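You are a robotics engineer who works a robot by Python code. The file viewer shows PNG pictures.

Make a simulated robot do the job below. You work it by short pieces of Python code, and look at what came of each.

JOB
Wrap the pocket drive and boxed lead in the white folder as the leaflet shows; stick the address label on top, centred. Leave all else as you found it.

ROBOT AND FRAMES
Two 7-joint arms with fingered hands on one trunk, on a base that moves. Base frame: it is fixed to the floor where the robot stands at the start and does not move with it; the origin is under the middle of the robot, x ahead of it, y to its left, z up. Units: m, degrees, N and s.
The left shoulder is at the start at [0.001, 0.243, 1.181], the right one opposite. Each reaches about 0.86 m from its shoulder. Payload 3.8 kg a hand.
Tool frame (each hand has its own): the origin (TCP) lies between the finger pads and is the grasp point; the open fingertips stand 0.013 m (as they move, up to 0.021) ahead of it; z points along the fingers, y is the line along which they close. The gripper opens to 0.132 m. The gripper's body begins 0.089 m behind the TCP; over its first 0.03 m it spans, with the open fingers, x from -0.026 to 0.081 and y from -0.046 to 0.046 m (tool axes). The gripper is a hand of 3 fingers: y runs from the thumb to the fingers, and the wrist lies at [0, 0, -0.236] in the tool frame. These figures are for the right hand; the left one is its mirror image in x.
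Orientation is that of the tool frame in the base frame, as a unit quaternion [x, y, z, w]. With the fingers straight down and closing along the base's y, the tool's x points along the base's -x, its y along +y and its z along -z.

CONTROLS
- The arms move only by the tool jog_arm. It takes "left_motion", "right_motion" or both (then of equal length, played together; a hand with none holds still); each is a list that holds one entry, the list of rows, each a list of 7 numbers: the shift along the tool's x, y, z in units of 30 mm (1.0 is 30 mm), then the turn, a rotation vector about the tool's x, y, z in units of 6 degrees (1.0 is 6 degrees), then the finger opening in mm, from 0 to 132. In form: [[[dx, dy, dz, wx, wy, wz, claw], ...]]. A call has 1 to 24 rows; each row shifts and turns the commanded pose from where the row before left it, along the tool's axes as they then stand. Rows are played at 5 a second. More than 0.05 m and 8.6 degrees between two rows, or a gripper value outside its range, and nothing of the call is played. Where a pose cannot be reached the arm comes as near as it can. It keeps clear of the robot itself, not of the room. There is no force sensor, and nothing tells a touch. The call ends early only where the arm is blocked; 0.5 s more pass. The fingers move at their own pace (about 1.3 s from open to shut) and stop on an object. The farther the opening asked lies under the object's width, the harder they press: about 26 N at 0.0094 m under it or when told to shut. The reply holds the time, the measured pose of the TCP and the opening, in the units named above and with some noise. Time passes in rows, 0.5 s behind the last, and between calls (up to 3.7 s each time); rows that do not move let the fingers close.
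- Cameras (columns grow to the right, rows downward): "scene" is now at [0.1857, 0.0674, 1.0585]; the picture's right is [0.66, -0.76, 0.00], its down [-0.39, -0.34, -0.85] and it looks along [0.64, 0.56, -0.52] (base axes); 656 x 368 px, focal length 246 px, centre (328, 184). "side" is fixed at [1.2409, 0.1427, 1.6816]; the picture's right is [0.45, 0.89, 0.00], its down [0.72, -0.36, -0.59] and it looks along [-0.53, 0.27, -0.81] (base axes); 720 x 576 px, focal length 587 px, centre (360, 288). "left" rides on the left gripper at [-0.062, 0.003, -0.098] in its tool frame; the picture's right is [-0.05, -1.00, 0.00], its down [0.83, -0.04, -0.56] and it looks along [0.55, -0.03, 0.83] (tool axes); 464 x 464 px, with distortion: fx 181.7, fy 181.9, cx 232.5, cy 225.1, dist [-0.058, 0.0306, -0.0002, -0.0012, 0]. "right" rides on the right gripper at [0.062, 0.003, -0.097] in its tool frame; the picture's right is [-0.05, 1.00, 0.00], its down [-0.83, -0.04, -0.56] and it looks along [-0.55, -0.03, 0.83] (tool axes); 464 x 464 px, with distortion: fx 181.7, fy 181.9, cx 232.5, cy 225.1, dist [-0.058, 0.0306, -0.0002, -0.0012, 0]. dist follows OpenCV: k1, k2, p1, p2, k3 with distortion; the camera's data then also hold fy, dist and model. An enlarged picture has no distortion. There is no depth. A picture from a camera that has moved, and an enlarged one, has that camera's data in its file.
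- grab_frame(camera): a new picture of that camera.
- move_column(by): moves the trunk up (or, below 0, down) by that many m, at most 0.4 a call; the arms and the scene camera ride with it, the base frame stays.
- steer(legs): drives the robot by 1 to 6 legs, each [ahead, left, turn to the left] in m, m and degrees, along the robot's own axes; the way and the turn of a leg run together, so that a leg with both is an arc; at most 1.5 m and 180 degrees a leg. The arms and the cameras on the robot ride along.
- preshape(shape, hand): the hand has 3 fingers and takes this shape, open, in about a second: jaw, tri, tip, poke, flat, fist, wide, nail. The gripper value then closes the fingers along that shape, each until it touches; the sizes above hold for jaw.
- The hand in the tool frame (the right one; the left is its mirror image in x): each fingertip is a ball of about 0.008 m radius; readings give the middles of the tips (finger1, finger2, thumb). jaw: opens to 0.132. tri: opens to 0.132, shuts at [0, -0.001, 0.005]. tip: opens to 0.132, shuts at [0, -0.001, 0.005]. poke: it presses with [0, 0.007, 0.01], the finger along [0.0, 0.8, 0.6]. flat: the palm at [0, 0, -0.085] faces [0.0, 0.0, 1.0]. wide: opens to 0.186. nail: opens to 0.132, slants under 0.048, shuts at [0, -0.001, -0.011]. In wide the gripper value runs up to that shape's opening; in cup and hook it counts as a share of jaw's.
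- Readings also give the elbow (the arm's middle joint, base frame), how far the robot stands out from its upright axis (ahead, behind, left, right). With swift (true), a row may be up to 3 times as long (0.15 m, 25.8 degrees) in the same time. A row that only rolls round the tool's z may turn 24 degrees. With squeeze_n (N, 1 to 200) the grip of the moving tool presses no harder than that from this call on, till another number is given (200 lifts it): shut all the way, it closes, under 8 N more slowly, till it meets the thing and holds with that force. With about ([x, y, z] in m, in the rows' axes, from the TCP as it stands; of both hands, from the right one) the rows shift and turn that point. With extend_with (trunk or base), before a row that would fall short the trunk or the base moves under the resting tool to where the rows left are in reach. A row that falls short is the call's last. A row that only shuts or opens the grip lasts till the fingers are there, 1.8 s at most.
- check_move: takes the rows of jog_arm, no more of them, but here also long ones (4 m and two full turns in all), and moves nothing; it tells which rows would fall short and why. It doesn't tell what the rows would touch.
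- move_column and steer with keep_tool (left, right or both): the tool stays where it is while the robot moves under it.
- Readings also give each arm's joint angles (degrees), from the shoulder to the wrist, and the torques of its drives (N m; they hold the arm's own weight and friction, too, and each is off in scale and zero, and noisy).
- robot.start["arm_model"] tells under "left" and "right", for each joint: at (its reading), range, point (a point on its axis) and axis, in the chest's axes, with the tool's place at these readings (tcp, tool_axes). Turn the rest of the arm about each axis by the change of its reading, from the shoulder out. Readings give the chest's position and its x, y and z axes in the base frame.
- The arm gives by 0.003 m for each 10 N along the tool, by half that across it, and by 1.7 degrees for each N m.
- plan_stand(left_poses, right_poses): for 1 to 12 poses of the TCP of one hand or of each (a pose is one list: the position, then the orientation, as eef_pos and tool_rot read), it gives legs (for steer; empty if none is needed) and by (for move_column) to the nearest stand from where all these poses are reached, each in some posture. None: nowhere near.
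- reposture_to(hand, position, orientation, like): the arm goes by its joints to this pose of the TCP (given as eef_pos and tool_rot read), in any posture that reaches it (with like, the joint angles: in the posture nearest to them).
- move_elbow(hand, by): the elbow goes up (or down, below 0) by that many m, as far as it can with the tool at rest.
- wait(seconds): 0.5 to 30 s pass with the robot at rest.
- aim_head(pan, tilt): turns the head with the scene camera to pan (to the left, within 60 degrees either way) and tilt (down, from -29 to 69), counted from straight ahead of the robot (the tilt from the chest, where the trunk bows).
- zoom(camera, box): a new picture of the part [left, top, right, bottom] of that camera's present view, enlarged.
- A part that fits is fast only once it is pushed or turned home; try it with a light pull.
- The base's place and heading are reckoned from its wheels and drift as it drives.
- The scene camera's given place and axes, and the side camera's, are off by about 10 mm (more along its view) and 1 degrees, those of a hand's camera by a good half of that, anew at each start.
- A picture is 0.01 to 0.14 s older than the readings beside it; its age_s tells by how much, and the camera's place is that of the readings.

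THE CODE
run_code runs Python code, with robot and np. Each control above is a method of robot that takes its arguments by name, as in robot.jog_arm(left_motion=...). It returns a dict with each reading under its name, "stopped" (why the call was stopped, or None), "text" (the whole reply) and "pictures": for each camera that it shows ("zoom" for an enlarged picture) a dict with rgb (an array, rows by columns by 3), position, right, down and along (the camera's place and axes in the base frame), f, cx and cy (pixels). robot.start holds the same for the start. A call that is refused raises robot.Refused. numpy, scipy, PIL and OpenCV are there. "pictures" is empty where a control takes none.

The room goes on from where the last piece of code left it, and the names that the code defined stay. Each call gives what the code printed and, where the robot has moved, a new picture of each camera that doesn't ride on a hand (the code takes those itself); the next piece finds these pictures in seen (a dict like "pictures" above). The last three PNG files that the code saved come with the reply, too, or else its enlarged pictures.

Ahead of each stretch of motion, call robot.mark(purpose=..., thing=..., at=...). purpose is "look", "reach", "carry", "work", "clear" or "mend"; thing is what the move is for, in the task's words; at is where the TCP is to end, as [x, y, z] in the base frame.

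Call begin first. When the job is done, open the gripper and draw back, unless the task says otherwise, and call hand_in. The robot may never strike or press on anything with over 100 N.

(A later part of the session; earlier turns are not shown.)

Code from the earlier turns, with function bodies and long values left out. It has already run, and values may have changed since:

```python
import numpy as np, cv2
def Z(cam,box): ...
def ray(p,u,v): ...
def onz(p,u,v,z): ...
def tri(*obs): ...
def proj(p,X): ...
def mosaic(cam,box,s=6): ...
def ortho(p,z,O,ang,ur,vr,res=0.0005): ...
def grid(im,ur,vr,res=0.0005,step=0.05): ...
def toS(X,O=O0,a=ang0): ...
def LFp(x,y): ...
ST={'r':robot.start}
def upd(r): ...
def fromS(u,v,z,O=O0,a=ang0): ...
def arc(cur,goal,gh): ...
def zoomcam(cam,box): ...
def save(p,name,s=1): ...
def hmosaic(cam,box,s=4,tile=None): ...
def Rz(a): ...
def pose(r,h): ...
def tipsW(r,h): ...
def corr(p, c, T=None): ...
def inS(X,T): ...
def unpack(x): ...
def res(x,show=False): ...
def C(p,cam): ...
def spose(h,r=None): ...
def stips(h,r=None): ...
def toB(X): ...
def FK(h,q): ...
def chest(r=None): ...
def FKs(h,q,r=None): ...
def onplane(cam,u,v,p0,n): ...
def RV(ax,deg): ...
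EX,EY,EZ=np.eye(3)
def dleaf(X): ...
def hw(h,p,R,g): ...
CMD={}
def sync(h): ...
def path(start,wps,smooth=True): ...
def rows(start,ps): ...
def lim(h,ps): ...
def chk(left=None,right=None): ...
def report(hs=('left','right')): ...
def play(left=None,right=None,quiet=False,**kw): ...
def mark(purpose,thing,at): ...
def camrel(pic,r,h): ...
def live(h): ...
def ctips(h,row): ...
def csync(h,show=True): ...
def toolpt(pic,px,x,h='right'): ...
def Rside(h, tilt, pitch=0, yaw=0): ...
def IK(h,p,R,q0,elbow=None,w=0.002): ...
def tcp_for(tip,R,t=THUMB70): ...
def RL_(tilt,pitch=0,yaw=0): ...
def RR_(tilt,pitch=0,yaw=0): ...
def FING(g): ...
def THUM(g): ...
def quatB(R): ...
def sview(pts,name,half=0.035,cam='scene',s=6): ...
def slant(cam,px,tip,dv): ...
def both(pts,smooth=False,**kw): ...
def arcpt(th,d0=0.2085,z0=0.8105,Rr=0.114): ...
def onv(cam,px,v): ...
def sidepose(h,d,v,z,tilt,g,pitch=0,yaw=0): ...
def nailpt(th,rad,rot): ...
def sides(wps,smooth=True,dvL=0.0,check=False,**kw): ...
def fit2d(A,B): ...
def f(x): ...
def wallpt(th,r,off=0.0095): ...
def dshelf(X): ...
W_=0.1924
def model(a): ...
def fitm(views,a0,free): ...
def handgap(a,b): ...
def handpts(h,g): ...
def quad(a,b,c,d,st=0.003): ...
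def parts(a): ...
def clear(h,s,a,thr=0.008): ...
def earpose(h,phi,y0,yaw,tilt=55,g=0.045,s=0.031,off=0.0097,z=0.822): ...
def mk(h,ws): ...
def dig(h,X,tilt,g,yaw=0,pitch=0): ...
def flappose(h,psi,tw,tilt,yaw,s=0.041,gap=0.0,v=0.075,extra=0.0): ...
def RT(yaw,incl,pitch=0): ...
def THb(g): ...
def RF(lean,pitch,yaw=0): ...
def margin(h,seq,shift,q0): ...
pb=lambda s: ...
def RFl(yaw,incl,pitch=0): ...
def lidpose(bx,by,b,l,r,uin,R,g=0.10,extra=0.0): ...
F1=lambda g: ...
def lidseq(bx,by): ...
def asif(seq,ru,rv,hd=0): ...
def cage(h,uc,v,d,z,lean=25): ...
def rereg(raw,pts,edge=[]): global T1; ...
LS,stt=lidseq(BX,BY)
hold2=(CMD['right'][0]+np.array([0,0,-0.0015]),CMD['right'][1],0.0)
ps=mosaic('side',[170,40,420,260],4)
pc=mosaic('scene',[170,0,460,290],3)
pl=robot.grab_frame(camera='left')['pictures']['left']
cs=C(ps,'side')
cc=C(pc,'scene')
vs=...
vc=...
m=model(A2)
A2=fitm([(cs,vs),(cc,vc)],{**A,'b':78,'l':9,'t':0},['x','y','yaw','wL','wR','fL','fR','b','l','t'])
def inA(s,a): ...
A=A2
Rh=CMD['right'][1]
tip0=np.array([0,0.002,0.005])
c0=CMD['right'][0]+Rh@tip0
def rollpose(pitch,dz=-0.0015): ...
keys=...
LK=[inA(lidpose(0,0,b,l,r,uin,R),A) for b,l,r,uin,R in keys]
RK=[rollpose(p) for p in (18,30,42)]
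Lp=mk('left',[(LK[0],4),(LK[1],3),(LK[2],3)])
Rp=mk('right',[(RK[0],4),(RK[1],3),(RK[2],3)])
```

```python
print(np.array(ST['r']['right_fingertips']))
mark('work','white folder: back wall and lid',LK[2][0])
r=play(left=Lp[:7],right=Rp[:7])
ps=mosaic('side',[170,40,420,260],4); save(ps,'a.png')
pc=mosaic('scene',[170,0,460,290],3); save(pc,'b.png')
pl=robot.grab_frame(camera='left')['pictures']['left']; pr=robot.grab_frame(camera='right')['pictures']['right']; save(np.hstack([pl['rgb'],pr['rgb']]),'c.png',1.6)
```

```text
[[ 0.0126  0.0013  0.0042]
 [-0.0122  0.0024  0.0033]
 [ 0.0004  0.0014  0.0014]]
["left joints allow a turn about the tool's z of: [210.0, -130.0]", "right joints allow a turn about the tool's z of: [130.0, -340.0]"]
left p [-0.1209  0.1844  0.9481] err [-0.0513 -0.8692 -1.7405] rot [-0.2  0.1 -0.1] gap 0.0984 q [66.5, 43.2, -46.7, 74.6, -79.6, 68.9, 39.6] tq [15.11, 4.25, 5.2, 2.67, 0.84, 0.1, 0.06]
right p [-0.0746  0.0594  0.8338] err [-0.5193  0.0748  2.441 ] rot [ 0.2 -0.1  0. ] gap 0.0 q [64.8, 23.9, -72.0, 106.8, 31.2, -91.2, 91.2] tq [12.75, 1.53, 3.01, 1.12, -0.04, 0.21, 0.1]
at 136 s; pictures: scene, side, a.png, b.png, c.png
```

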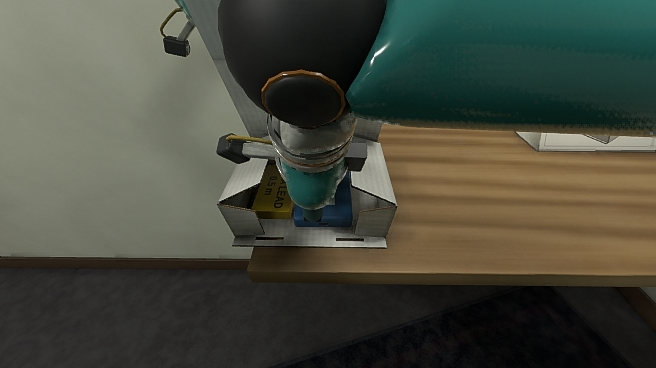

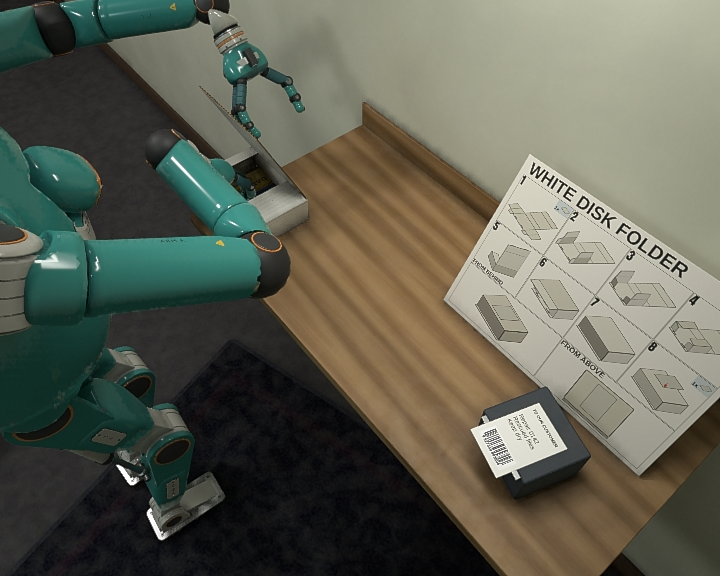

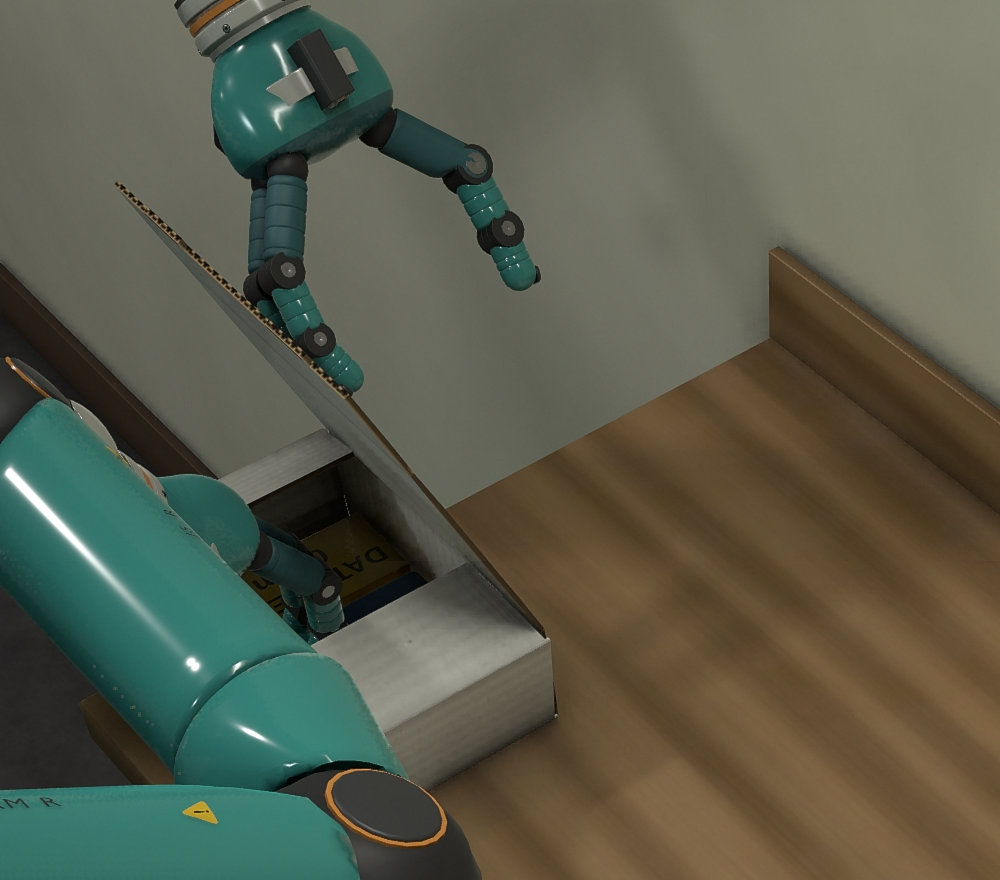

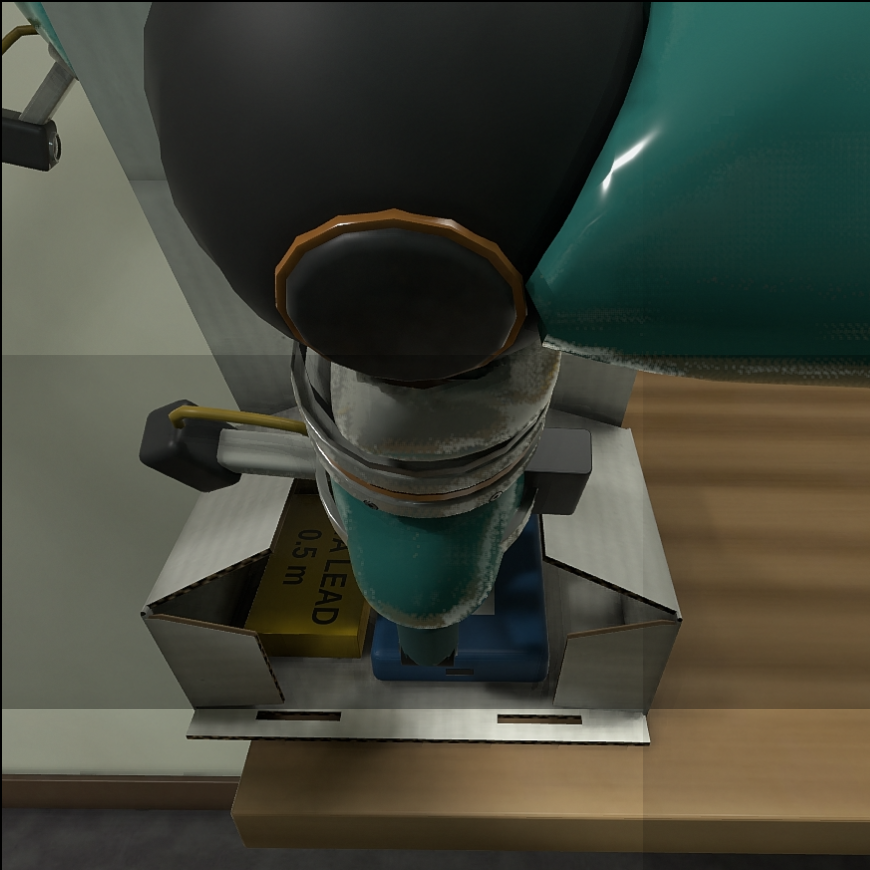

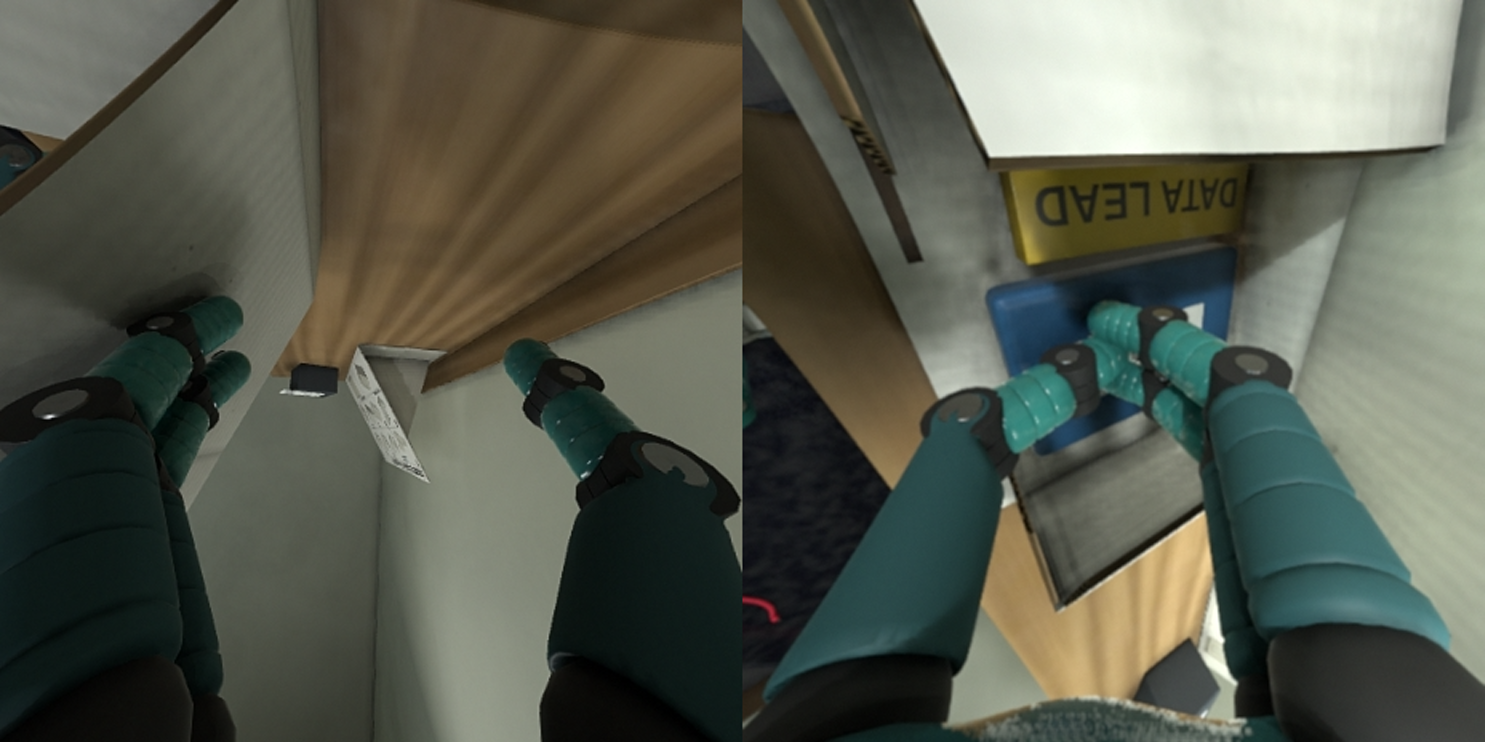

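```python
cs=C(ps,'side');cc=C(pc,'scene')
vs=dict(Rend=(350,397),Lend=(116,186),Rc2=(545,636),Rback=(556,716),Rwall_b=(549,640),Rflap_b=(468,564),Lwall_b=(326,429),Lflap_b=(352,454))
vc=dict(Llip=(187,736),Rlip=(649,743),Lwall_f=(144,613),Rwall_f=(680,621),Rwall_b=(631,429),Lc3=(130,180),Lflap_f=(270,550),Rflap_f=(545,556))
A3=fitm([(cs,vs),(cc,vc)],{**A,'b':90,'l':25,'t':0},['x','y','yaw','wL','wR','fL','fR','b','l','t'])
m=model(A3)
for c,px in ((cs,vs),(cc,vc)): print({k:(proj(c,m[k])-v).round(1) for k,v in px.items()})
save(mosaic('side',[270,170,330,230],12),'a.png'); save(mosaic('side',[225,125,285,185],12),'b.png')
save(hmosaic('left',[0,0,260,260],4),'c.png')
```

```text
{'x': -0.175, 'y': -0.0025, 'yaw': -0.5, 'wL': 82.6, 'wR': 85.7, 'eL': 87.9, 'eR': 90.2, 'fL': 72.8, 'fR': 72.0, 'b': 90.6, 'l': 23.7, 't': -2.6} max res 5.5
{'Rend': array([-3.3,  0.2]), 'Lend': array([ 0.8, -3.2]), 'Rc2': array([-2.5, -5.5]), 'Rback': array([-0.4, -0.3]), 'Rwall_b': array([-1.5, -1. ]), 'Rflap_b': array([0.3, 0.4]), 'Lwall_b': array([ 0.4, -0. ]), 'Lflap_b': array([ 1.6, -0.7])}
{'Llip': array([ 1.4, -1.2]), 'Rlip': array([ 3.1, -0.1]), 'Lwall_f': array([-0.1,  0.4]), 'Rwall_f': array([-0.8, -0.2]), 'Rwall_b': array([-1.9,  0.8]), 'Lc3': array([1.9, 0.7]), 'Lflap_f': array([-0.4,  0.4]), 'Rflap_f': array([2.8, 1.5])}
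at 136 s; pictures: a.png, b.png, c.png
```

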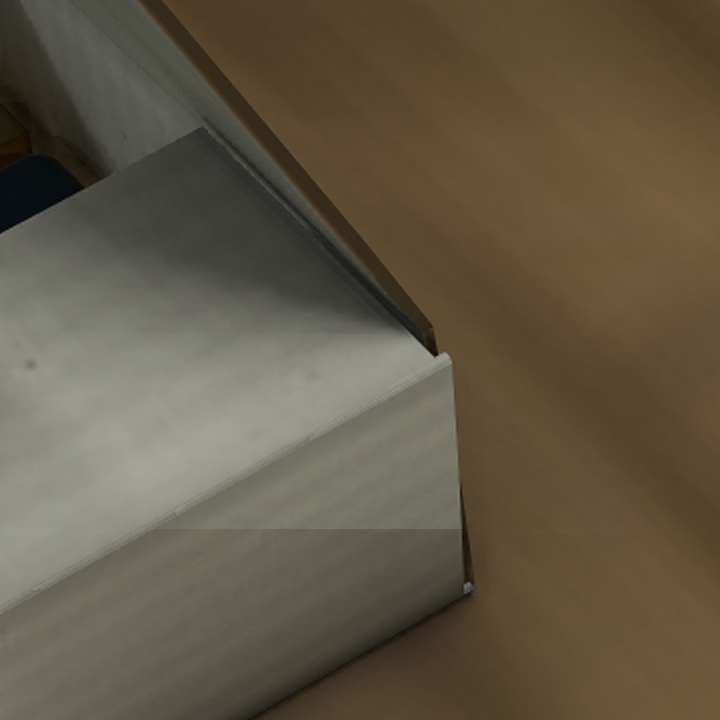

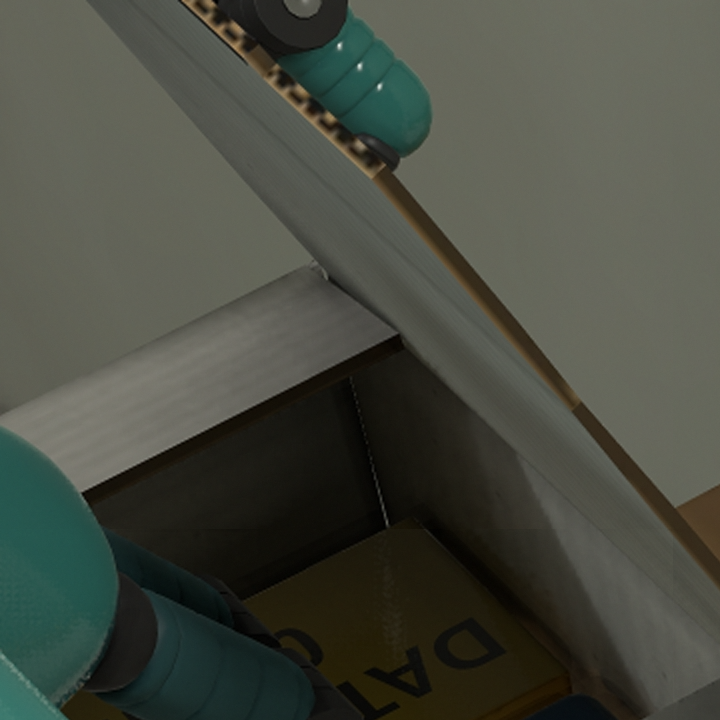

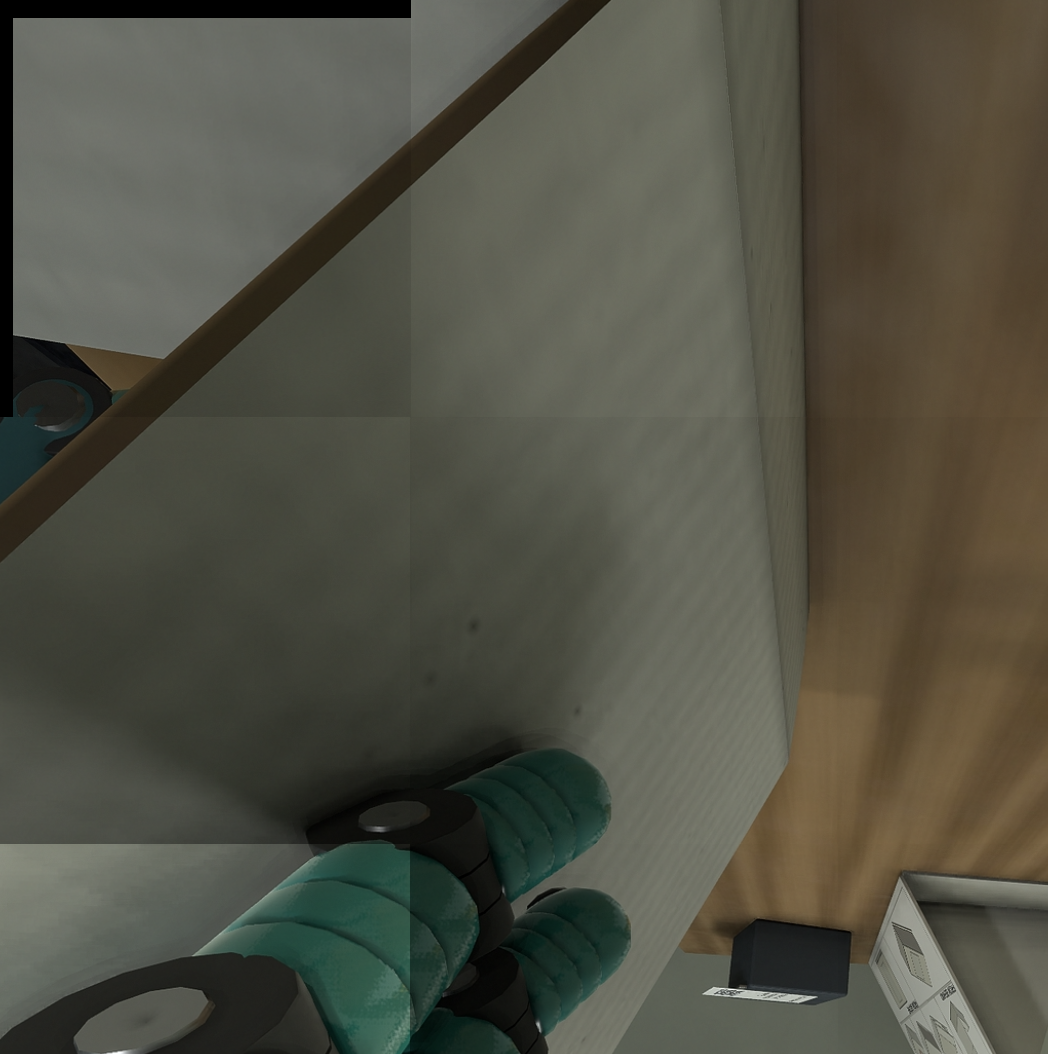

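```python
A=dict(A3);A['t']=0
keys=[(91,39,0.088,0.076,RFl(4,55),0.10),(91,50,0.085,0.076,RFl(0,60,-3),0.10),(91,68,0.081,0.076,RFl(-7,66,-9),0.095),(90,86,0.078,0.076,RFl(-13,70,-15),0.088)]
LK=[inA(lidpose(0,0,b,l,r,uin,R,g),A) for b,l,r,uin,R,g in keys]
for k,s in zip(keys,LK):
    a={**A,'b':k[0],'l':k[1]}
    if k[1]>60: a.update(wL=88,wR=88,fL=85,fR=85)
    print(k[:2],s[0].round(4),'f1',(s[0]+s[1]@F1(s[2])).round(3),'th',(s[0]+s[1]@THb(s[2])).round(3),clear('left',s,a,0.015))
def rp(tip,R,g=0.0): return (np.array(tip)-R@tip0,R,g)
RW=[(RK[2],3),(rp([-0.058,0.030,0.875],RF(14,34)),3),(rp([0.0,0.008,0.915],RF(28,22)),3),(rp([0.062,0.012,0.93],RF(34,14),0.03),3),(rp([0.062,0.016,0.94],RF(30,12,-6),0.10),6)]
LW=[(LK[0],3),(LK[1],7),(LK[2],4),(LK[3],4)]
Lp=mk('left',LW);Rp=mk('right',RW)
ls=np.interp(np.arange(1,19),[0,3,10,14,18],[24,39,50,68,86])
for i in range(18):
    a={**A,'b':91,'l':ls[i]}
    print(i,round(ls[i]),Rp[i][0].round(3),clear('right',Rp[i],a,0.02),round(handgap(Lp[i],Rp[i]),3))
print(lim('left',Lp),lim('right',Rp));chk(left=Lp,right=Rp)
```

```text
(91, 39) [-0.1149  0.1631  0.9421] f1 [-0.099  0.106  0.945] th [-0.116  0.222  0.939] {'lid': (2.2, 18)}
(91, 50) [-0.1112  0.1516  0.9288] f1 [-0.099  0.094  0.933] th [-0.109  0.21   0.922] {'lid': (2.1, 18)}
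(91, 68) [-0.1046  0.1346  0.9022] f1 [-0.099  0.079  0.911] th [-0.096  0.189  0.89 ] {'lid': (1.9, 18)}
(90, 86) [-0.0995  0.1241  0.8757] f1 [-0.099  0.072  0.889] th [-0.086  0.172  0.859] {'flapL': (4.4, 18), 'lid': (1.8, 18)}
0 29 [-0.074  0.059  0.831] {'flapR': (18.1, 29), 'base': (10.3, 36), 'lead': (16.3, 0), 'drive': (-7.5, 38), 'shelf': (12.8, 36)} 0.055
1 34 [-0.074  0.058  0.83 ] {'flapR': (18.1, 29), 'base': (9.8, 36), 'lead': (16.5, 0), 'drive': (-8.1, 38), 'shelf': (12.3, 36)} 0.051
2 39 [-0.074  0.057  0.83 ] {'flapR': (18.1, 29), 'base': (9.6, 36), 'lead': (16.8, 0), 'drive': (-8.7, 39), 'shelf': (12.1, 36)} 0.049
3 41 [-0.072  0.05   0.839] {'flapR': (13.7, 28), 'base': (18.8, 36), 'drive': (-1.6, 36)} 0.047
4 42 [-0.066  0.037  0.859] {'flapR': (8.9, 25), 'drive': (18.2, 36)} 0.047
5 44 [-0.057  0.026  0.878] {'flapR': (5.0, 21), 'lid': (14.4, 11), 'front': (9.9, 58)} 0.054
6 45 [-0.043  0.016  0.893] {'flapR': (-0.2, 18), 'lid': (4.3, 11), 'front': (-3.7, 58)} 0.066
7 47 [-0.021  0.008  0.908] {'flapR': (18.6, 18), 'lid': (1.4, 11), 'front': (-11.5, 17)} 0.084
8 48 [0.002 0.004 0.918] {'lid': (0.2, 9), 'front': (-10.4, 10)} 0.102
9 50 [0.027 0.005 0.925] {'lid': (1.5, 5), 'front': (1.5, 5)} 0.121
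10 54 [0.053 0.007 0.93 ] {'lid': (18.7, 0), 'front': (18.7, 0)} 0.14
11 59 [0.064 0.009 0.934] {} 0.148
12 64 [0.064 0.01  0.936] {} 0.147
13 68 [0.064 0.011 0.939] {} 0.147
14 72 [0.064 0.011 0.941] {} 0.149
15 77 [0.064 0.012 0.942] {} 0.152
16 82 [0.064 0.013 0.943] {} 0.155
17 86 [0.064 0.013 0.944] {} 0.158
(np.float64(0.0098), np.float64(2.7), 18) (np.float64(0.0277), np.float64(6.14), 18)
every row is in reach
left fingertips at the last pose, as now bent (base frame): [[0.329, 0.302, 0.881], [0.351, 0.303, 0.89], [0.341, 0.415, 0.857]]
right fingertips at the last pose, as now bent (base frame): [[0.511, 0.289, 0.947], [0.532, 0.293, 0.936], [0.522, 0.289, 0.942]]
at 136 s; pictures: scene, side
```

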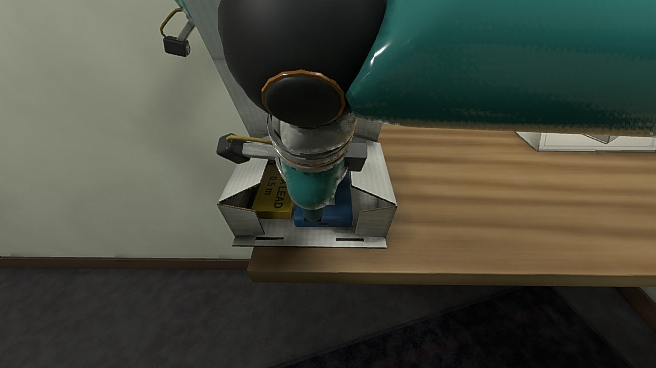

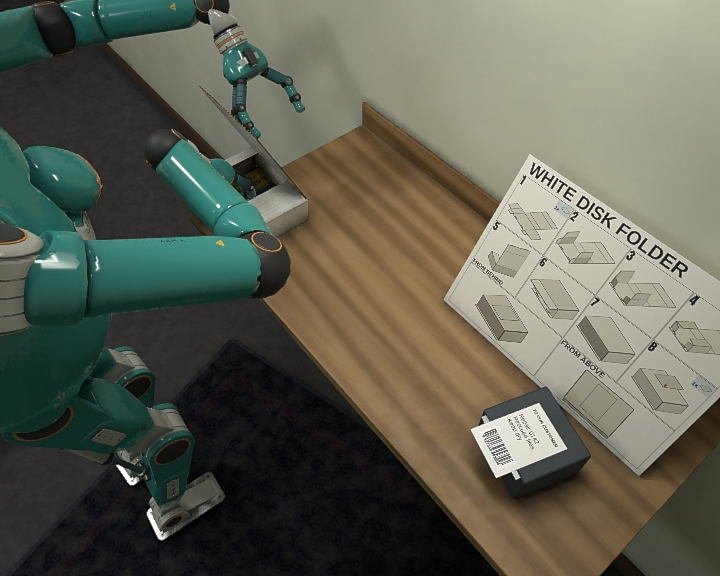

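```python
keys=[(91,35,0.089,0.084,RFl(4,54),0.10),(91,42,0.086,0.086,RFl(0,59,-2),0.10),(91,65,0.081,0.087,RFl(-7,68,-8),0.095),(90,86,0.078,0.088,RFl(-12,76,-14),0.088)]
LK=[inA(lidpose(0,0,b,l,r,uin,R,g),A) for b,l,r,uin,R,g in keys]
for k,s in zip(keys,LK):
    a={**A,'b':k[0],'l':k[1]}
    if k[1]>60: a.update(wL=88,wR=88,fL=85,fR=85)
    print(k[:2],s[0].round(4),'f1',(s[0]+s[1]@F1(s[2])).round(3),'th',(s[0]+s[1]@THb(s[2])).round(3),clear('left',s,a,0.015))
RW=[(rollpose(39),3),(rp([-0.064,0.016,0.862],RF(17,38)),3),(rp([-0.018,-0.014,0.888],RF(33,30)),3),(rp([0.055,-0.008,0.915],RF(36,21),0.02),3),(rp([0.062,0.016,0.94],RF(30,12,-6),0.10),7)]
LW=[(LK[0],3),(LK[1],8),(LK[2],4),(LK[3],4)]
Lp=mk('left',LW);Rp=mk('right',RW)
ls=np.interp(np.arange(1,20),[0,3,11,15,19],[24,35,42,65,86])
for i in range(19):
    a={**A,'b':91,'l':ls[i]}
    print(i,round(ls[i]),Rp[i][0].round(3),clear('right',Rp[i],a,0.02),round(handgap(Lp[i],Rp[i]),3),'wr',(Rp[i][0]+Rp[i][1]@[0,0,-0.236]).round(3))
print(lim('left',Lp),lim('right',Rp));chk(left=Lp,right=Rp)
def flappose(t,r,lift,R,g,u=0.102,extra=0.0):
    c=np.array([u,0.151-0.141,0.865+lift]);th=np.radians(t)
    e=np.array([0,-np.cos(th),-np.sin(th)]);n=np.array([0,-np.sin(th),np.cos(th)])
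    tip=c+e*r+n*(0.0013+0.0085+extra)
    return (tip-R@THb(g),R,g)
FK=[(0,0.040,0.008,RF(26,14,-8)),(15,0.042,0.002,RF(24,16,-8)),(35,0.044,0.001,RF(22,22,-9)),(55,0.046,0.001,RF(21,28,-10)),(72,0.044,0.005,RF(20,32,-10)),(88,0.043,0.006,RF(20,33,-10))]
for t,r_,lf,R in FK:
    s=inA(flappose(t,r_,lf,R,0.10),A);a={**A,'b':90,'l':90-np.degrees(lf/0.141),'t':t+np.degrees(lf/0.141),'wL':88,'wR':88,'fL':90,'fR':90}
    print(t,s[0].round(3),'th',(s[0]+s[1]@THb(0.1)).round(3),'f1',(s[0]+s[1]@F1(0.1)).round(3),clear('right',s,a,0.02),round(handgap(LK[3],s),3),'wr',(s[0]+s[1]@[0,0,-0.236]).round(3))
```

```text
(91, 35) [-0.1069  0.1677  0.9451] f1 [-0.091  0.111  0.948] th [-0.108  0.226  0.942] {'lid': (2.2, 18)}
(91, 42) [-0.1011  0.1603  0.9365] f1 [-0.089  0.102  0.94 ] th [-0.099  0.219  0.931] {'lid': (2.2, 18)}
(91, 65) [-0.0936  0.1368  0.9062] f1 [-0.088  0.081  0.914] th [-0.085  0.191  0.895] {'lid': (1.9, 18)}
(90, 86) [-0.0883  0.1243  0.8755] f1 [-0.087  0.072  0.887] th [-0.076  0.173  0.86 ] {'flapL': (9.8, 18), 'lid': (1.8, 18)}
0 28 [-0.074  0.059  0.831] {'flapR': (18.0, 29), 'base': (10.6, 36), 'lead': (16.3, 0), 'drive': (-7.5, 37), 'shelf': (13.0, 36)} 0.054 wr [-0.064 -0.069  1.029]
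1 31 [-0.074  0.059  0.831] {'flapR': (18.1, 29), 'base': (10.2, 36), 'lead': (16.4, 0), 'drive': (-7.8, 38), 'shelf': (12.6, 36)} 0.05 wr [-0.064 -0.08   1.021]
2 35 [-0.074  0.058  0.831] {'flapR': (18.1, 29), 'base': (10.0, 36), 'lead': (16.7, 0), 'drive': (-7.8, 39), 'shelf': (12.4, 36)} 0.048 wr [-0.065 -0.091  1.014]
3 36 [-0.073  0.048  0.837] {'flapR': (13.1, 28), 'base': (16.7, 36), 'drive': (-3.8, 36), 'shelf': (19.1, 36)} 0.051 wr [-0.048 -0.1    1.02 ]
4 37 [-0.069  0.028  0.851] {'flapR': (8.8, 26), 'drive': (10.5, 36)} 0.062 wr [-0.029 -0.118  1.032]
5 38 [-0.063  0.011  0.865] {'flapR': (4.9, 25)} 0.075 wr [-0.009 -0.134  1.042]
6 38 [-0.053 -0.002  0.874] {'flapR': (1.7, 23)} 0.087 wr [ 0.021 -0.138  1.052]
7 39 [-0.036 -0.013  0.882] {'flapR': (12.5, 21)} 0.102 wr [ 0.057 -0.141  1.058]
8 40 [-0.016 -0.018  0.891] {'flapR': (19.8, 19)} 0.113 wr [ 0.095 -0.136  1.062]
9 41 [ 0.011 -0.017  0.901] {} 0.124 wr [ 0.129 -0.124  1.075]
10 42 [ 0.042 -0.015  0.911] {} 0.142 wr [ 0.165 -0.111  1.087]
11 48 [ 0.057 -0.012  0.918] {} 0.149 wr [ 0.187 -0.096  1.096]
12 54 [ 0.059 -0.009  0.924] {} 0.144 wr [ 0.186 -0.09   1.105]
13 59 [ 0.061 -0.006  0.929] {} 0.14 wr [ 0.185 -0.084  1.114]
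14 65 [ 0.062 -0.003  0.934] {} 0.139 wr [ 0.183 -0.078  1.122]
15 70 [0.063 0.001 0.938] {} 0.14 wr [ 0.181 -0.071  1.129]
16 76 [0.063 0.005 0.941] {} 0.141 wr [ 0.179 -0.063  1.135]
17 81 [0.064 0.009 0.943] {} 0.143 wr [ 0.176 -0.056  1.14 ]
18 86 [0.064 0.013 0.944] {} 0.144 wr [ 0.174 -0.048  1.144]
(np.float64(0.012), np.float64(3.15), 19) (np.float64(0.0324), np.float64(5.96), 19)
every row is in reach
left fingertips at the last pose, as now bent (base frame): [[0.34, 0.305, 0.88], [0.363, 0.305, 0.887], [0.35, 0.418, 0.857]]
right fingertips at the last pose, as now bent (base frame): [[0.511, 0.289, 0.947], [0.532, 0.293, 0.936], [0.522, 0.289, 0.943]]
0 [-0.058  0.022  0.899] th [-0.074 -0.033  0.883] f1 [-0.056  0.079  0.912] {'front': (1.6, 36)} 0.019 wr [ 0.033 -0.05   1.105]
15 [-0.058  0.018  0.884] th [-0.074 -0.036  0.866] f1 [-0.056  0.075  0.899] {'flapR': (18.3, 18), 'lid': (15.0, 18), 'front': (1.4, 36)} 0.016 wr [ 0.024 -0.06   1.091]
35 [-0.056  0.016  0.872] th [-0.074 -0.034  0.849] f1 [-0.051  0.072  0.893] {'flapR': (13.1, 18), 'lid': (10.3, 18), 'front': (1.2, 36)} 0.02 wr [ 0.01  -0.084  1.075]
55 [-0.054  0.02   0.863] th [-0.074 -0.027  0.834] f1 [-0.047  0.073  0.888] {'flapR': (9.1, 18), 'lid': (6.3, 18), 'front': (1.2, 36)} 0.023 wr [-0.001 -0.102  1.057]
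72 [-0.054  0.029  0.863] th [-0.074 -0.015  0.831] f1 [-0.046  0.081  0.892] {'flapR': (13.5, 18), 'lid': (8.6, 18), 'front': (1.4, 36)} 0.025 wr [-0.009 -0.106  1.051]
88 [-0.053  0.04   0.861] th [-0.074 -0.004  0.828] f1 [-0.046  0.091  0.891] {'flapR': (12.3, 18), 'base': (15.9, 36), 'lid': (7.3, 18), 'front': (1.5, 36), 'shelf': (18.4, 36)} 0.029 wr [-0.01  -0.099  1.047]
at 136 s; pictures: scene, side
```

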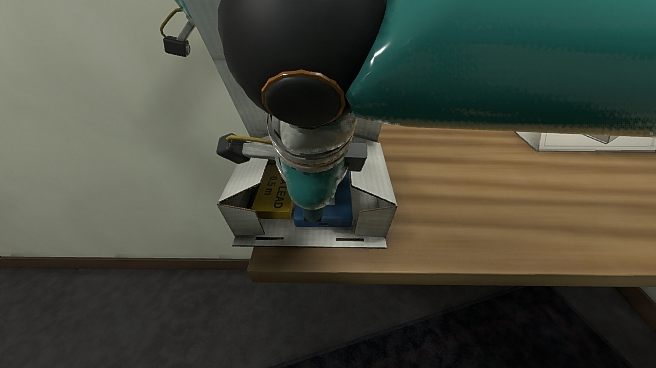

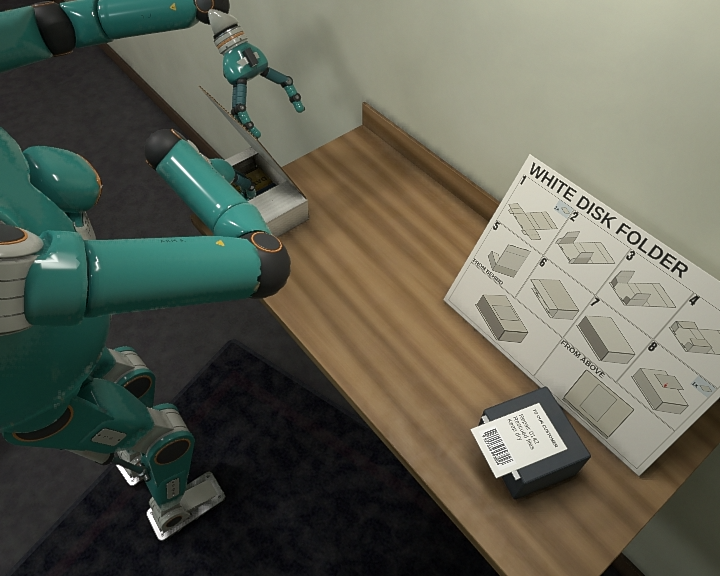

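```python
RW=[(rollpose(38),3),(rp([-0.071,0.008,0.862],RF(15,35)),3),(rp([-0.026,-0.021,0.892],RF(31,27)),3),(rp([0.055,-0.008,0.917],RF(35,20),0.02),3),(rp([0.062,0.016,0.94],RF(30,12,-6),0.10),7)]
Rp=mk('right',RW)
ok=True
for i in range(3,12):
    c=clear('right',Rp[i],{**A,'b':91,'l':ls[i]},0.014);print(i,c,(Rp[i][0]+Rp[i][1]@[0,0,-0.236]).round(3))
    if any(v[0]<5 for k,v in c.items() if k!='drive'): ok=False
if ok:
    mark('work','white folder: lid over',LK[3][0])
    r=play(left=Lp[:15],right=Rp[:15])
    ps=mosaic('side',[170,60,420,280],4); save(ps,'a.png')
    pc=mosaic('scene',[170,0,460,290],3); save(pc,'b.png')
    pl=robot.grab_frame(camera='left')['pictures']['left']; pr=robot.grab_frame(camera='right')['pictures']['right']; save(np.hstack([pl['rgb'],pr['rgb']]),'c.png',1.6)
```

```text
3 {'drive': (-3.5, 36)} [-0.05  -0.096  1.024]
4 {'flapR': (13.2, 26), 'drive': (11.7, 36)} [-0.036 -0.116  1.039]
5 {'flapR': (12.7, 25)} [-0.02  -0.132  1.052]
6 {'flapR': (11.9, 23)} [ 0.008 -0.136  1.062]
7 {} [ 0.045 -0.137  1.07 ]
8 {} [ 0.084 -0.132  1.075]
9 {} [ 0.12  -0.121  1.086]
10 {} [ 0.161 -0.107  1.095]
11 {} [ 0.185 -0.092  1.102]
["left joints allow a turn about the tool's z of: [210.0, -130.0]", "right joints allow a turn about the tool's z of: [120.0, -350.0]"]
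left p [-0.0935  0.1363  0.9049] err [ 0.098  -0.4985 -1.2706] rot [-0.3  0.  -0.2] gap 0.0944 q [76.2, 33.6, -58.5, 66.9, -83.3, 84.2, 38.5] tq [16.01, 3.74, 5.19, 1.69, 0.59, -0.07, -0.01]
right p [ 0.0624 -0.0019  0.9346] err [ 0.4605 -1.7868  0.0285] rot [-0.1  0.2  0.1] gap 0.053 q [53.0, 71.8, -53.5, 135.1, 67.3, -53.9, 83.6] tq [11.08, 6.05, 4.89, 1.01, -0.32, 0.81, 0.08]
at 140 s; pictures: scene, side, a.png, b.png, c.png
```

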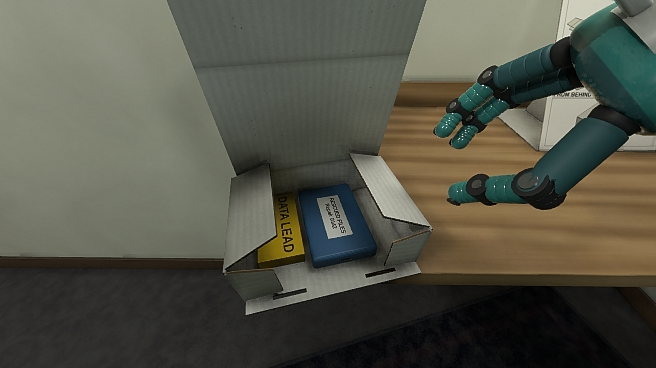

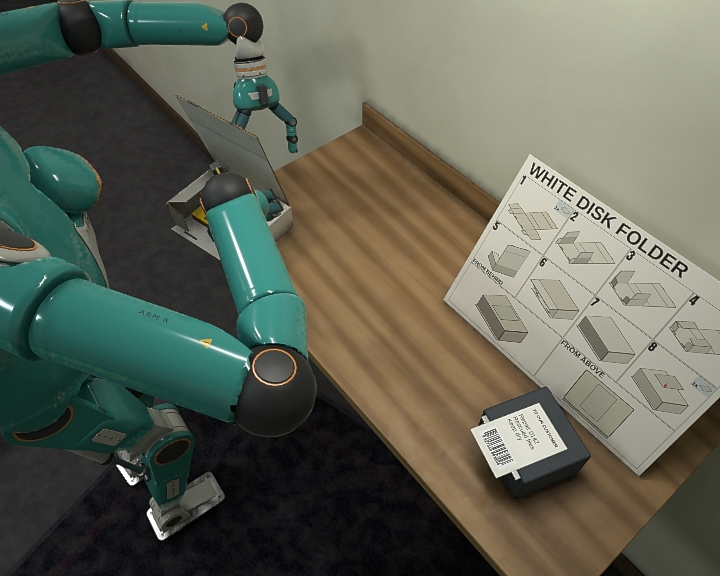

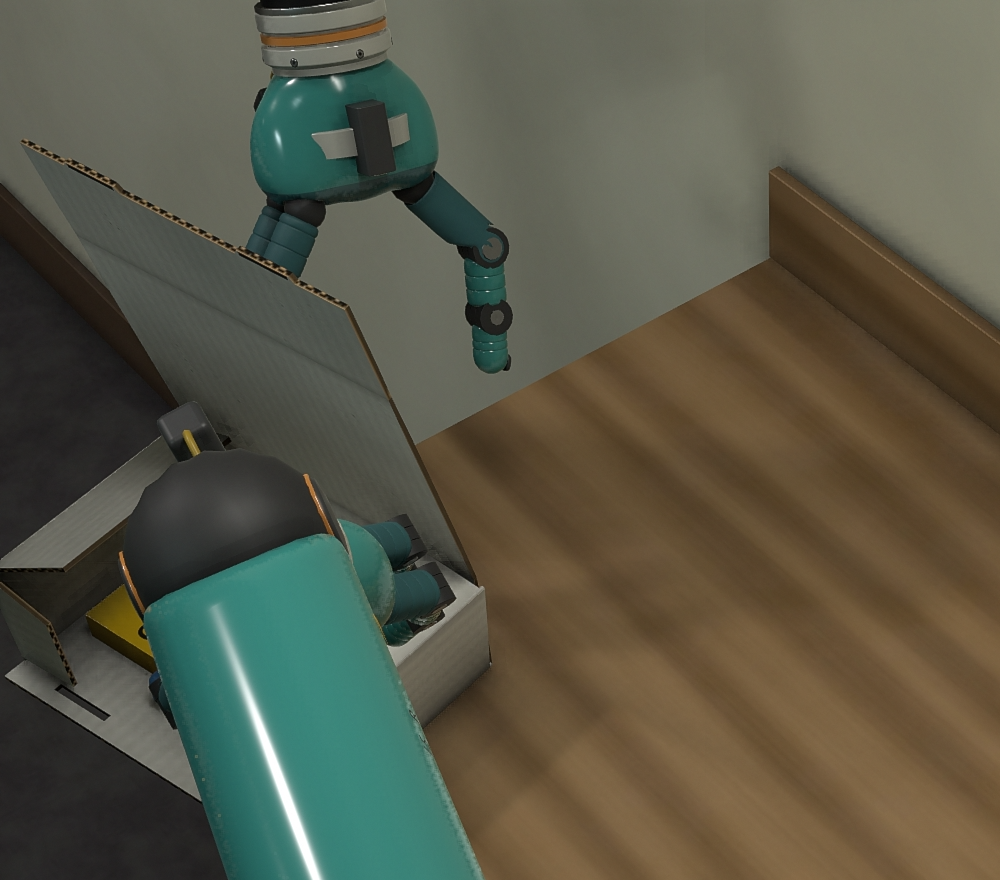

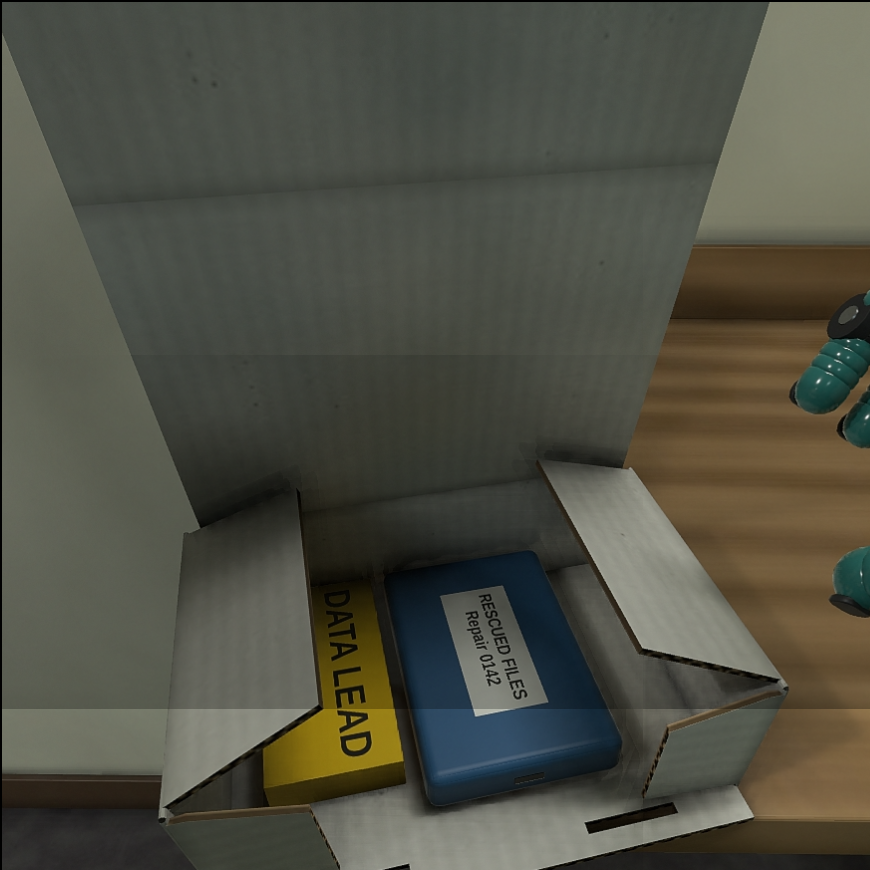

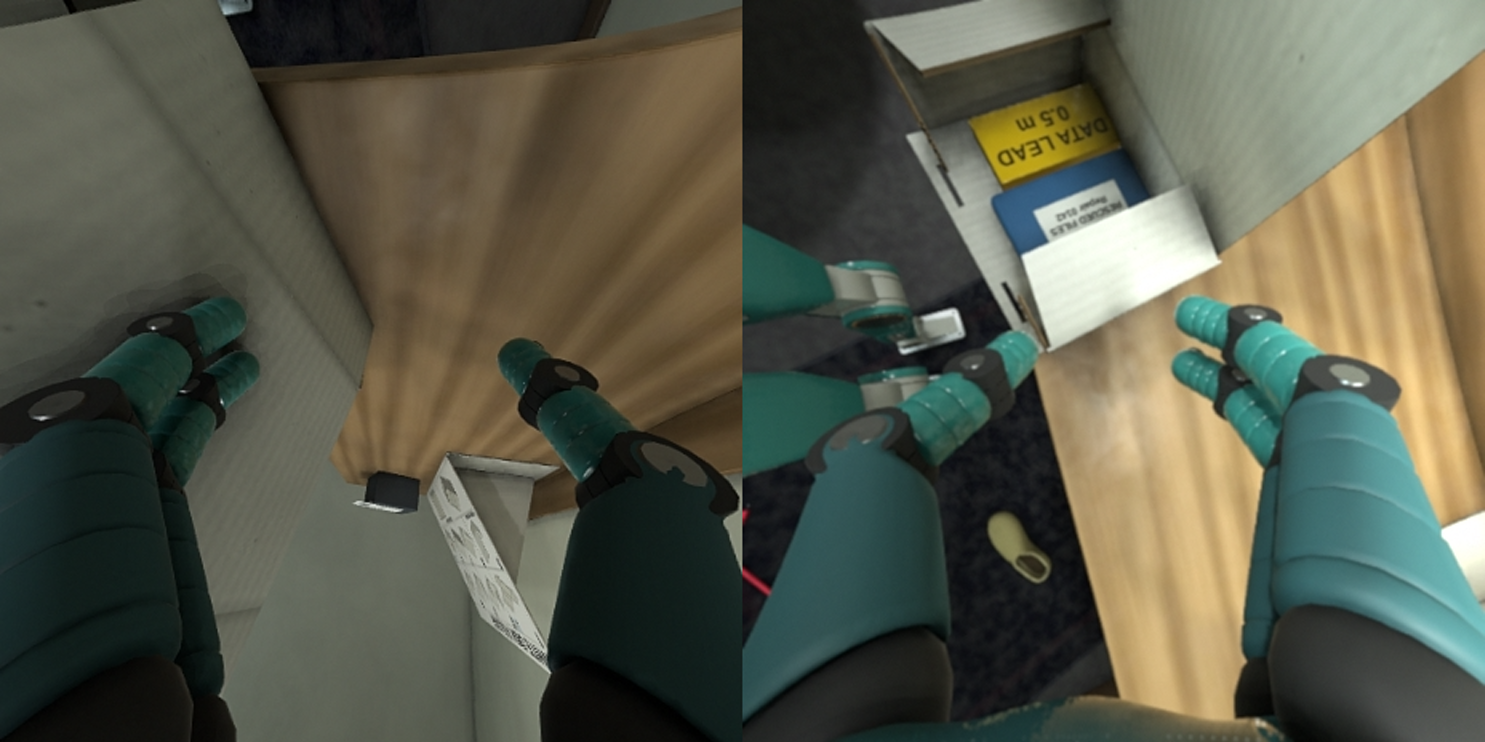

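```python
cs=C(ps,'side');cc=C(pc,'scene')
vs=dict(Lend=(20,143),Rend=(346,307),Rc3=(388,398),Rc2=(477,586),Rback=(491,663),Rwall_b=(484,588),Llip=(6,675),Lflap_f=(62,568))
vc=dict(Rlip=(753,816),Rwall_f=(782,686),Rflap_f=(641,650),Rflap_b=(540,460),Rwall_b=(630,468),Lflap_b=(297,489),Lflap_f=(320,706),Lwall_f=(163,815),Lwall_b=(186,534),Lc3=(74,206),Rc3=(716,161))
A4=fitm([(cs,vs),(cc,vc)],{**A,'b':90,'l':25,'t':0,'y':-0.05,'yaw':10},['x','y','z','yaw','pitch','roll','wL','wR','fL','fR','b','l','t'])
A4=fitm([(cs,vs),(cc,vc)],{**A,'b':90,'l':25,'t':0,'y':-0.05,'yaw':10},['x','y','yaw','wL','wR','fL','fR','b','l','t'])
m=model(A4)
for c,px in ((cs,vs),(cc,vc)): print({k:(proj(c,m[k])-v).round(1) for k,v in px.items()})
print({k:v.round(3) for k,v in m.items()})
print(clear('left',spose('left')+(0.095,),A4,0.02),stips('left'))
for nm,px,z in (('drive',[(385,574),(533,549),(620,742),(425,786)],0.824),('lead',[(262,790),(403,762),(372,580)],0.8197)):
    print(nm,[onz(cc,*p,z).round(4) for p in px])
pc0=robot.grab_frame(camera='scene')['pictures']['scene'];pc2=mosaic('scene',[200,120,460,340],4);save(pc2,'a.png')
```

```text
{'x': -0.1587, 'y': -0.0611, 'yaw': 14.2, 'wL': 82.6, 'wR': 84.9, 'eL': 87.9, 'eR': 90.2, 'fL': 72.7, 'fR': 73.3, 'b': 92.5, 'l': 10.5, 't': 2.2, 'z': -0.0006, 'pitch': -0.2, 'roll': -0.1} max res 4.5
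{'x': -0.1588, 'y': -0.0612, 'yaw': 14.3, 'wL': 82.6, 'wR': 85.0, 'eL': 87.9, 'eR': 90.2, 'fL': 72.9, 'fR': 73.5, 'b': 91.8, 'l': 11.5, 't': 1.3} max res 6.2
{'Lend': array([ 0.1, -2.2]), 'Rend': array([-1.3,  1. ]), 'Rc3': array([1.7, 0.7]), 'Rc2': array([-3.9, -6.2]), 'Rback': array([-0.7, -0.5]), 'Rwall_b': array([-1.6, -1.6]), 'Llip': array([0.9, 0.4]), 'Lflap_f': array([2.6, 1. ])}
{'Rlip': array([-0.1, -1.2]), 'Rwall_f': array([2.9, 1.1]), 'Rflap_f': array([ 0.7, -1.1]), 'Rflap_b': array([-1.9,  0.9]), 'Rwall_b': array([-0.5,  0.2]), 'Lflap_b': array([-0.5,  0.5]), 'Lflap_f': array([-1.9, -0.7]), 'Lwall_f': array([0.1, 1.7]), 'Lwall_b': array([ 1.3, -2.1]), 'Lc3': array([-0.4, -2.3]), 'Rc3': array([3.9, 0.2])}
{'Lflap_f': array([-0.103, -0.047,  0.883]), 'Lflap_b': array([-0.13 ,  0.062,  0.883]), 'Lwall_b': array([-0.18 ,  0.061,  0.861]), 'Lwall_f': array([-0.147, -0.071,  0.861]), 'Lear_in': array([-0.103, -0.06 ,  0.811]), 'Lear_out': array([-0.109, -0.062,  0.852]), 'Llip': array([-0.137, -0.083,  0.804]), 'Lback': array([-0.175,  0.064,  0.804]), 'Lc2': array([-0.174,  0.061,  0.865]), 'Lc3': array([-0.166,  0.029,  1.002]), 'Lend': array([-0.162,  0.014,  1.061]), 'Rflap_f': array([-0.002, -0.021,  0.88 ]), 'Rflap_b': array([-0.03 ,  0.088,  0.88 ]), 'Rwall_b': array([0.016, 0.111, 0.862]), 'Rwall_f': array([ 0.05 , -0.021,  0.862]), 'Rear_in': array([ 0.008, -0.03 ,  0.809]), 'Rear_out': array([ 0.012, -0.029,  0.851]), 'Rlip': array([ 0.049, -0.035,  0.804]), 'Rback': array([0.012, 0.111, 0.804]), 'Rc2': array([0.013, 0.108, 0.865]), 'Rc3': array([0.021, 0.077, 1.002]), 'Rend': array([0.025, 0.062, 1.061])}
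{'lid': (0.7, 0)} [[-0.1108  0.0812  0.9034]
 [-0.0877  0.0807  0.9128]
 [-0.0844  0.192   0.8932]]
drive [array([-0.1001,  0.0758,  0.824 ]), array([-0.0288,  0.095 ,  0.824 ]), array([-0.0012, -0.0175,  0.824 ]), array([-0.0739, -0.0371,  0.824 ])]
lead [array([-0.1337, -0.0368,  0.8197]), array([-0.0832, -0.0244,  0.8197]), array([-0.1068,  0.0761,  0.8197])]
at 140 s; pictures: a.png
```

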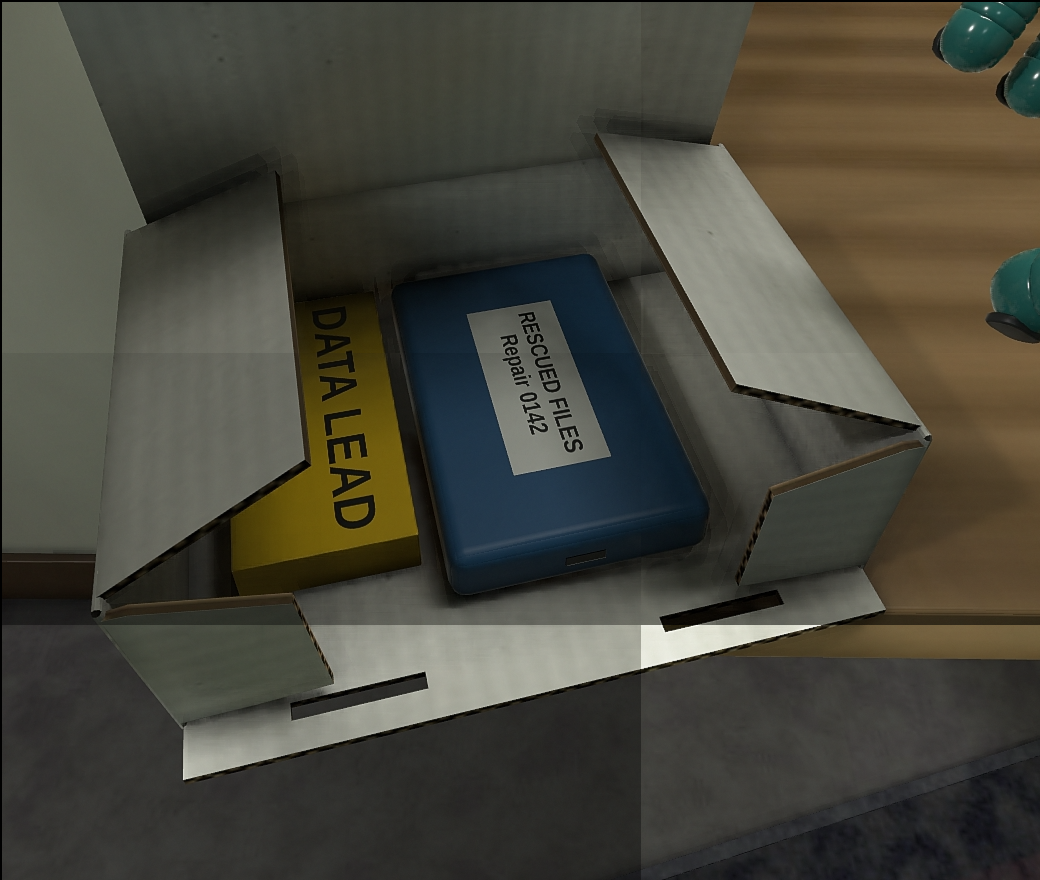

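```python
A=dict(A4);A['t']=0
def gpose(a,lean=55,u=0.185,v=0.0823,z=0.830,g=0.186): return inA((np.array([u,v,z]),RF(lean,0),g),a)
AT={**A,'x':-0.128,'y':0.012,'yaw':0.0}
for lean in (45,55,62):
    s=gpose(A,lean);s2=gpose(AT,lean);print(lean,s[0].round(3),s2[0].round(3))
    pre=gpose(A,lean,u=0.235,z=0.87)
    ps_=mk('right',[((pre[0],pre[1],0.13),6),((s[0],s[1],0.13),4),((s2[0],s2[1],0.13),6)])
    chk(right=ps_)
```

```text
45 [0.022 0.043 0.83 ] [0.057 0.094 0.83 ]
every row is in reach
right fingertips at the last pose, as now bent (base frame): [[0.478, 0.396, 0.834], [0.495, 0.4, 0.818], [0.503, 0.33, 0.827]]
55 [0.022 0.043 0.83 ] [0.057 0.094 0.83 ]
every row is in reach
right fingertips at the last pose, as now bent (base frame): [[0.479, 0.396, 0.836], [0.493, 0.4, 0.817], [0.503, 0.33, 0.828]]
62 [0.022 0.043 0.83 ] [0.057 0.094 0.83 ]
every row is in reach
right fingertips at the last pose, as now bent (base frame): [[0.479, 0.397, 0.838], [0.491, 0.399, 0.817], [0.503, 0.33, 0.828]]
at 140 s; pictures: scene, side
```

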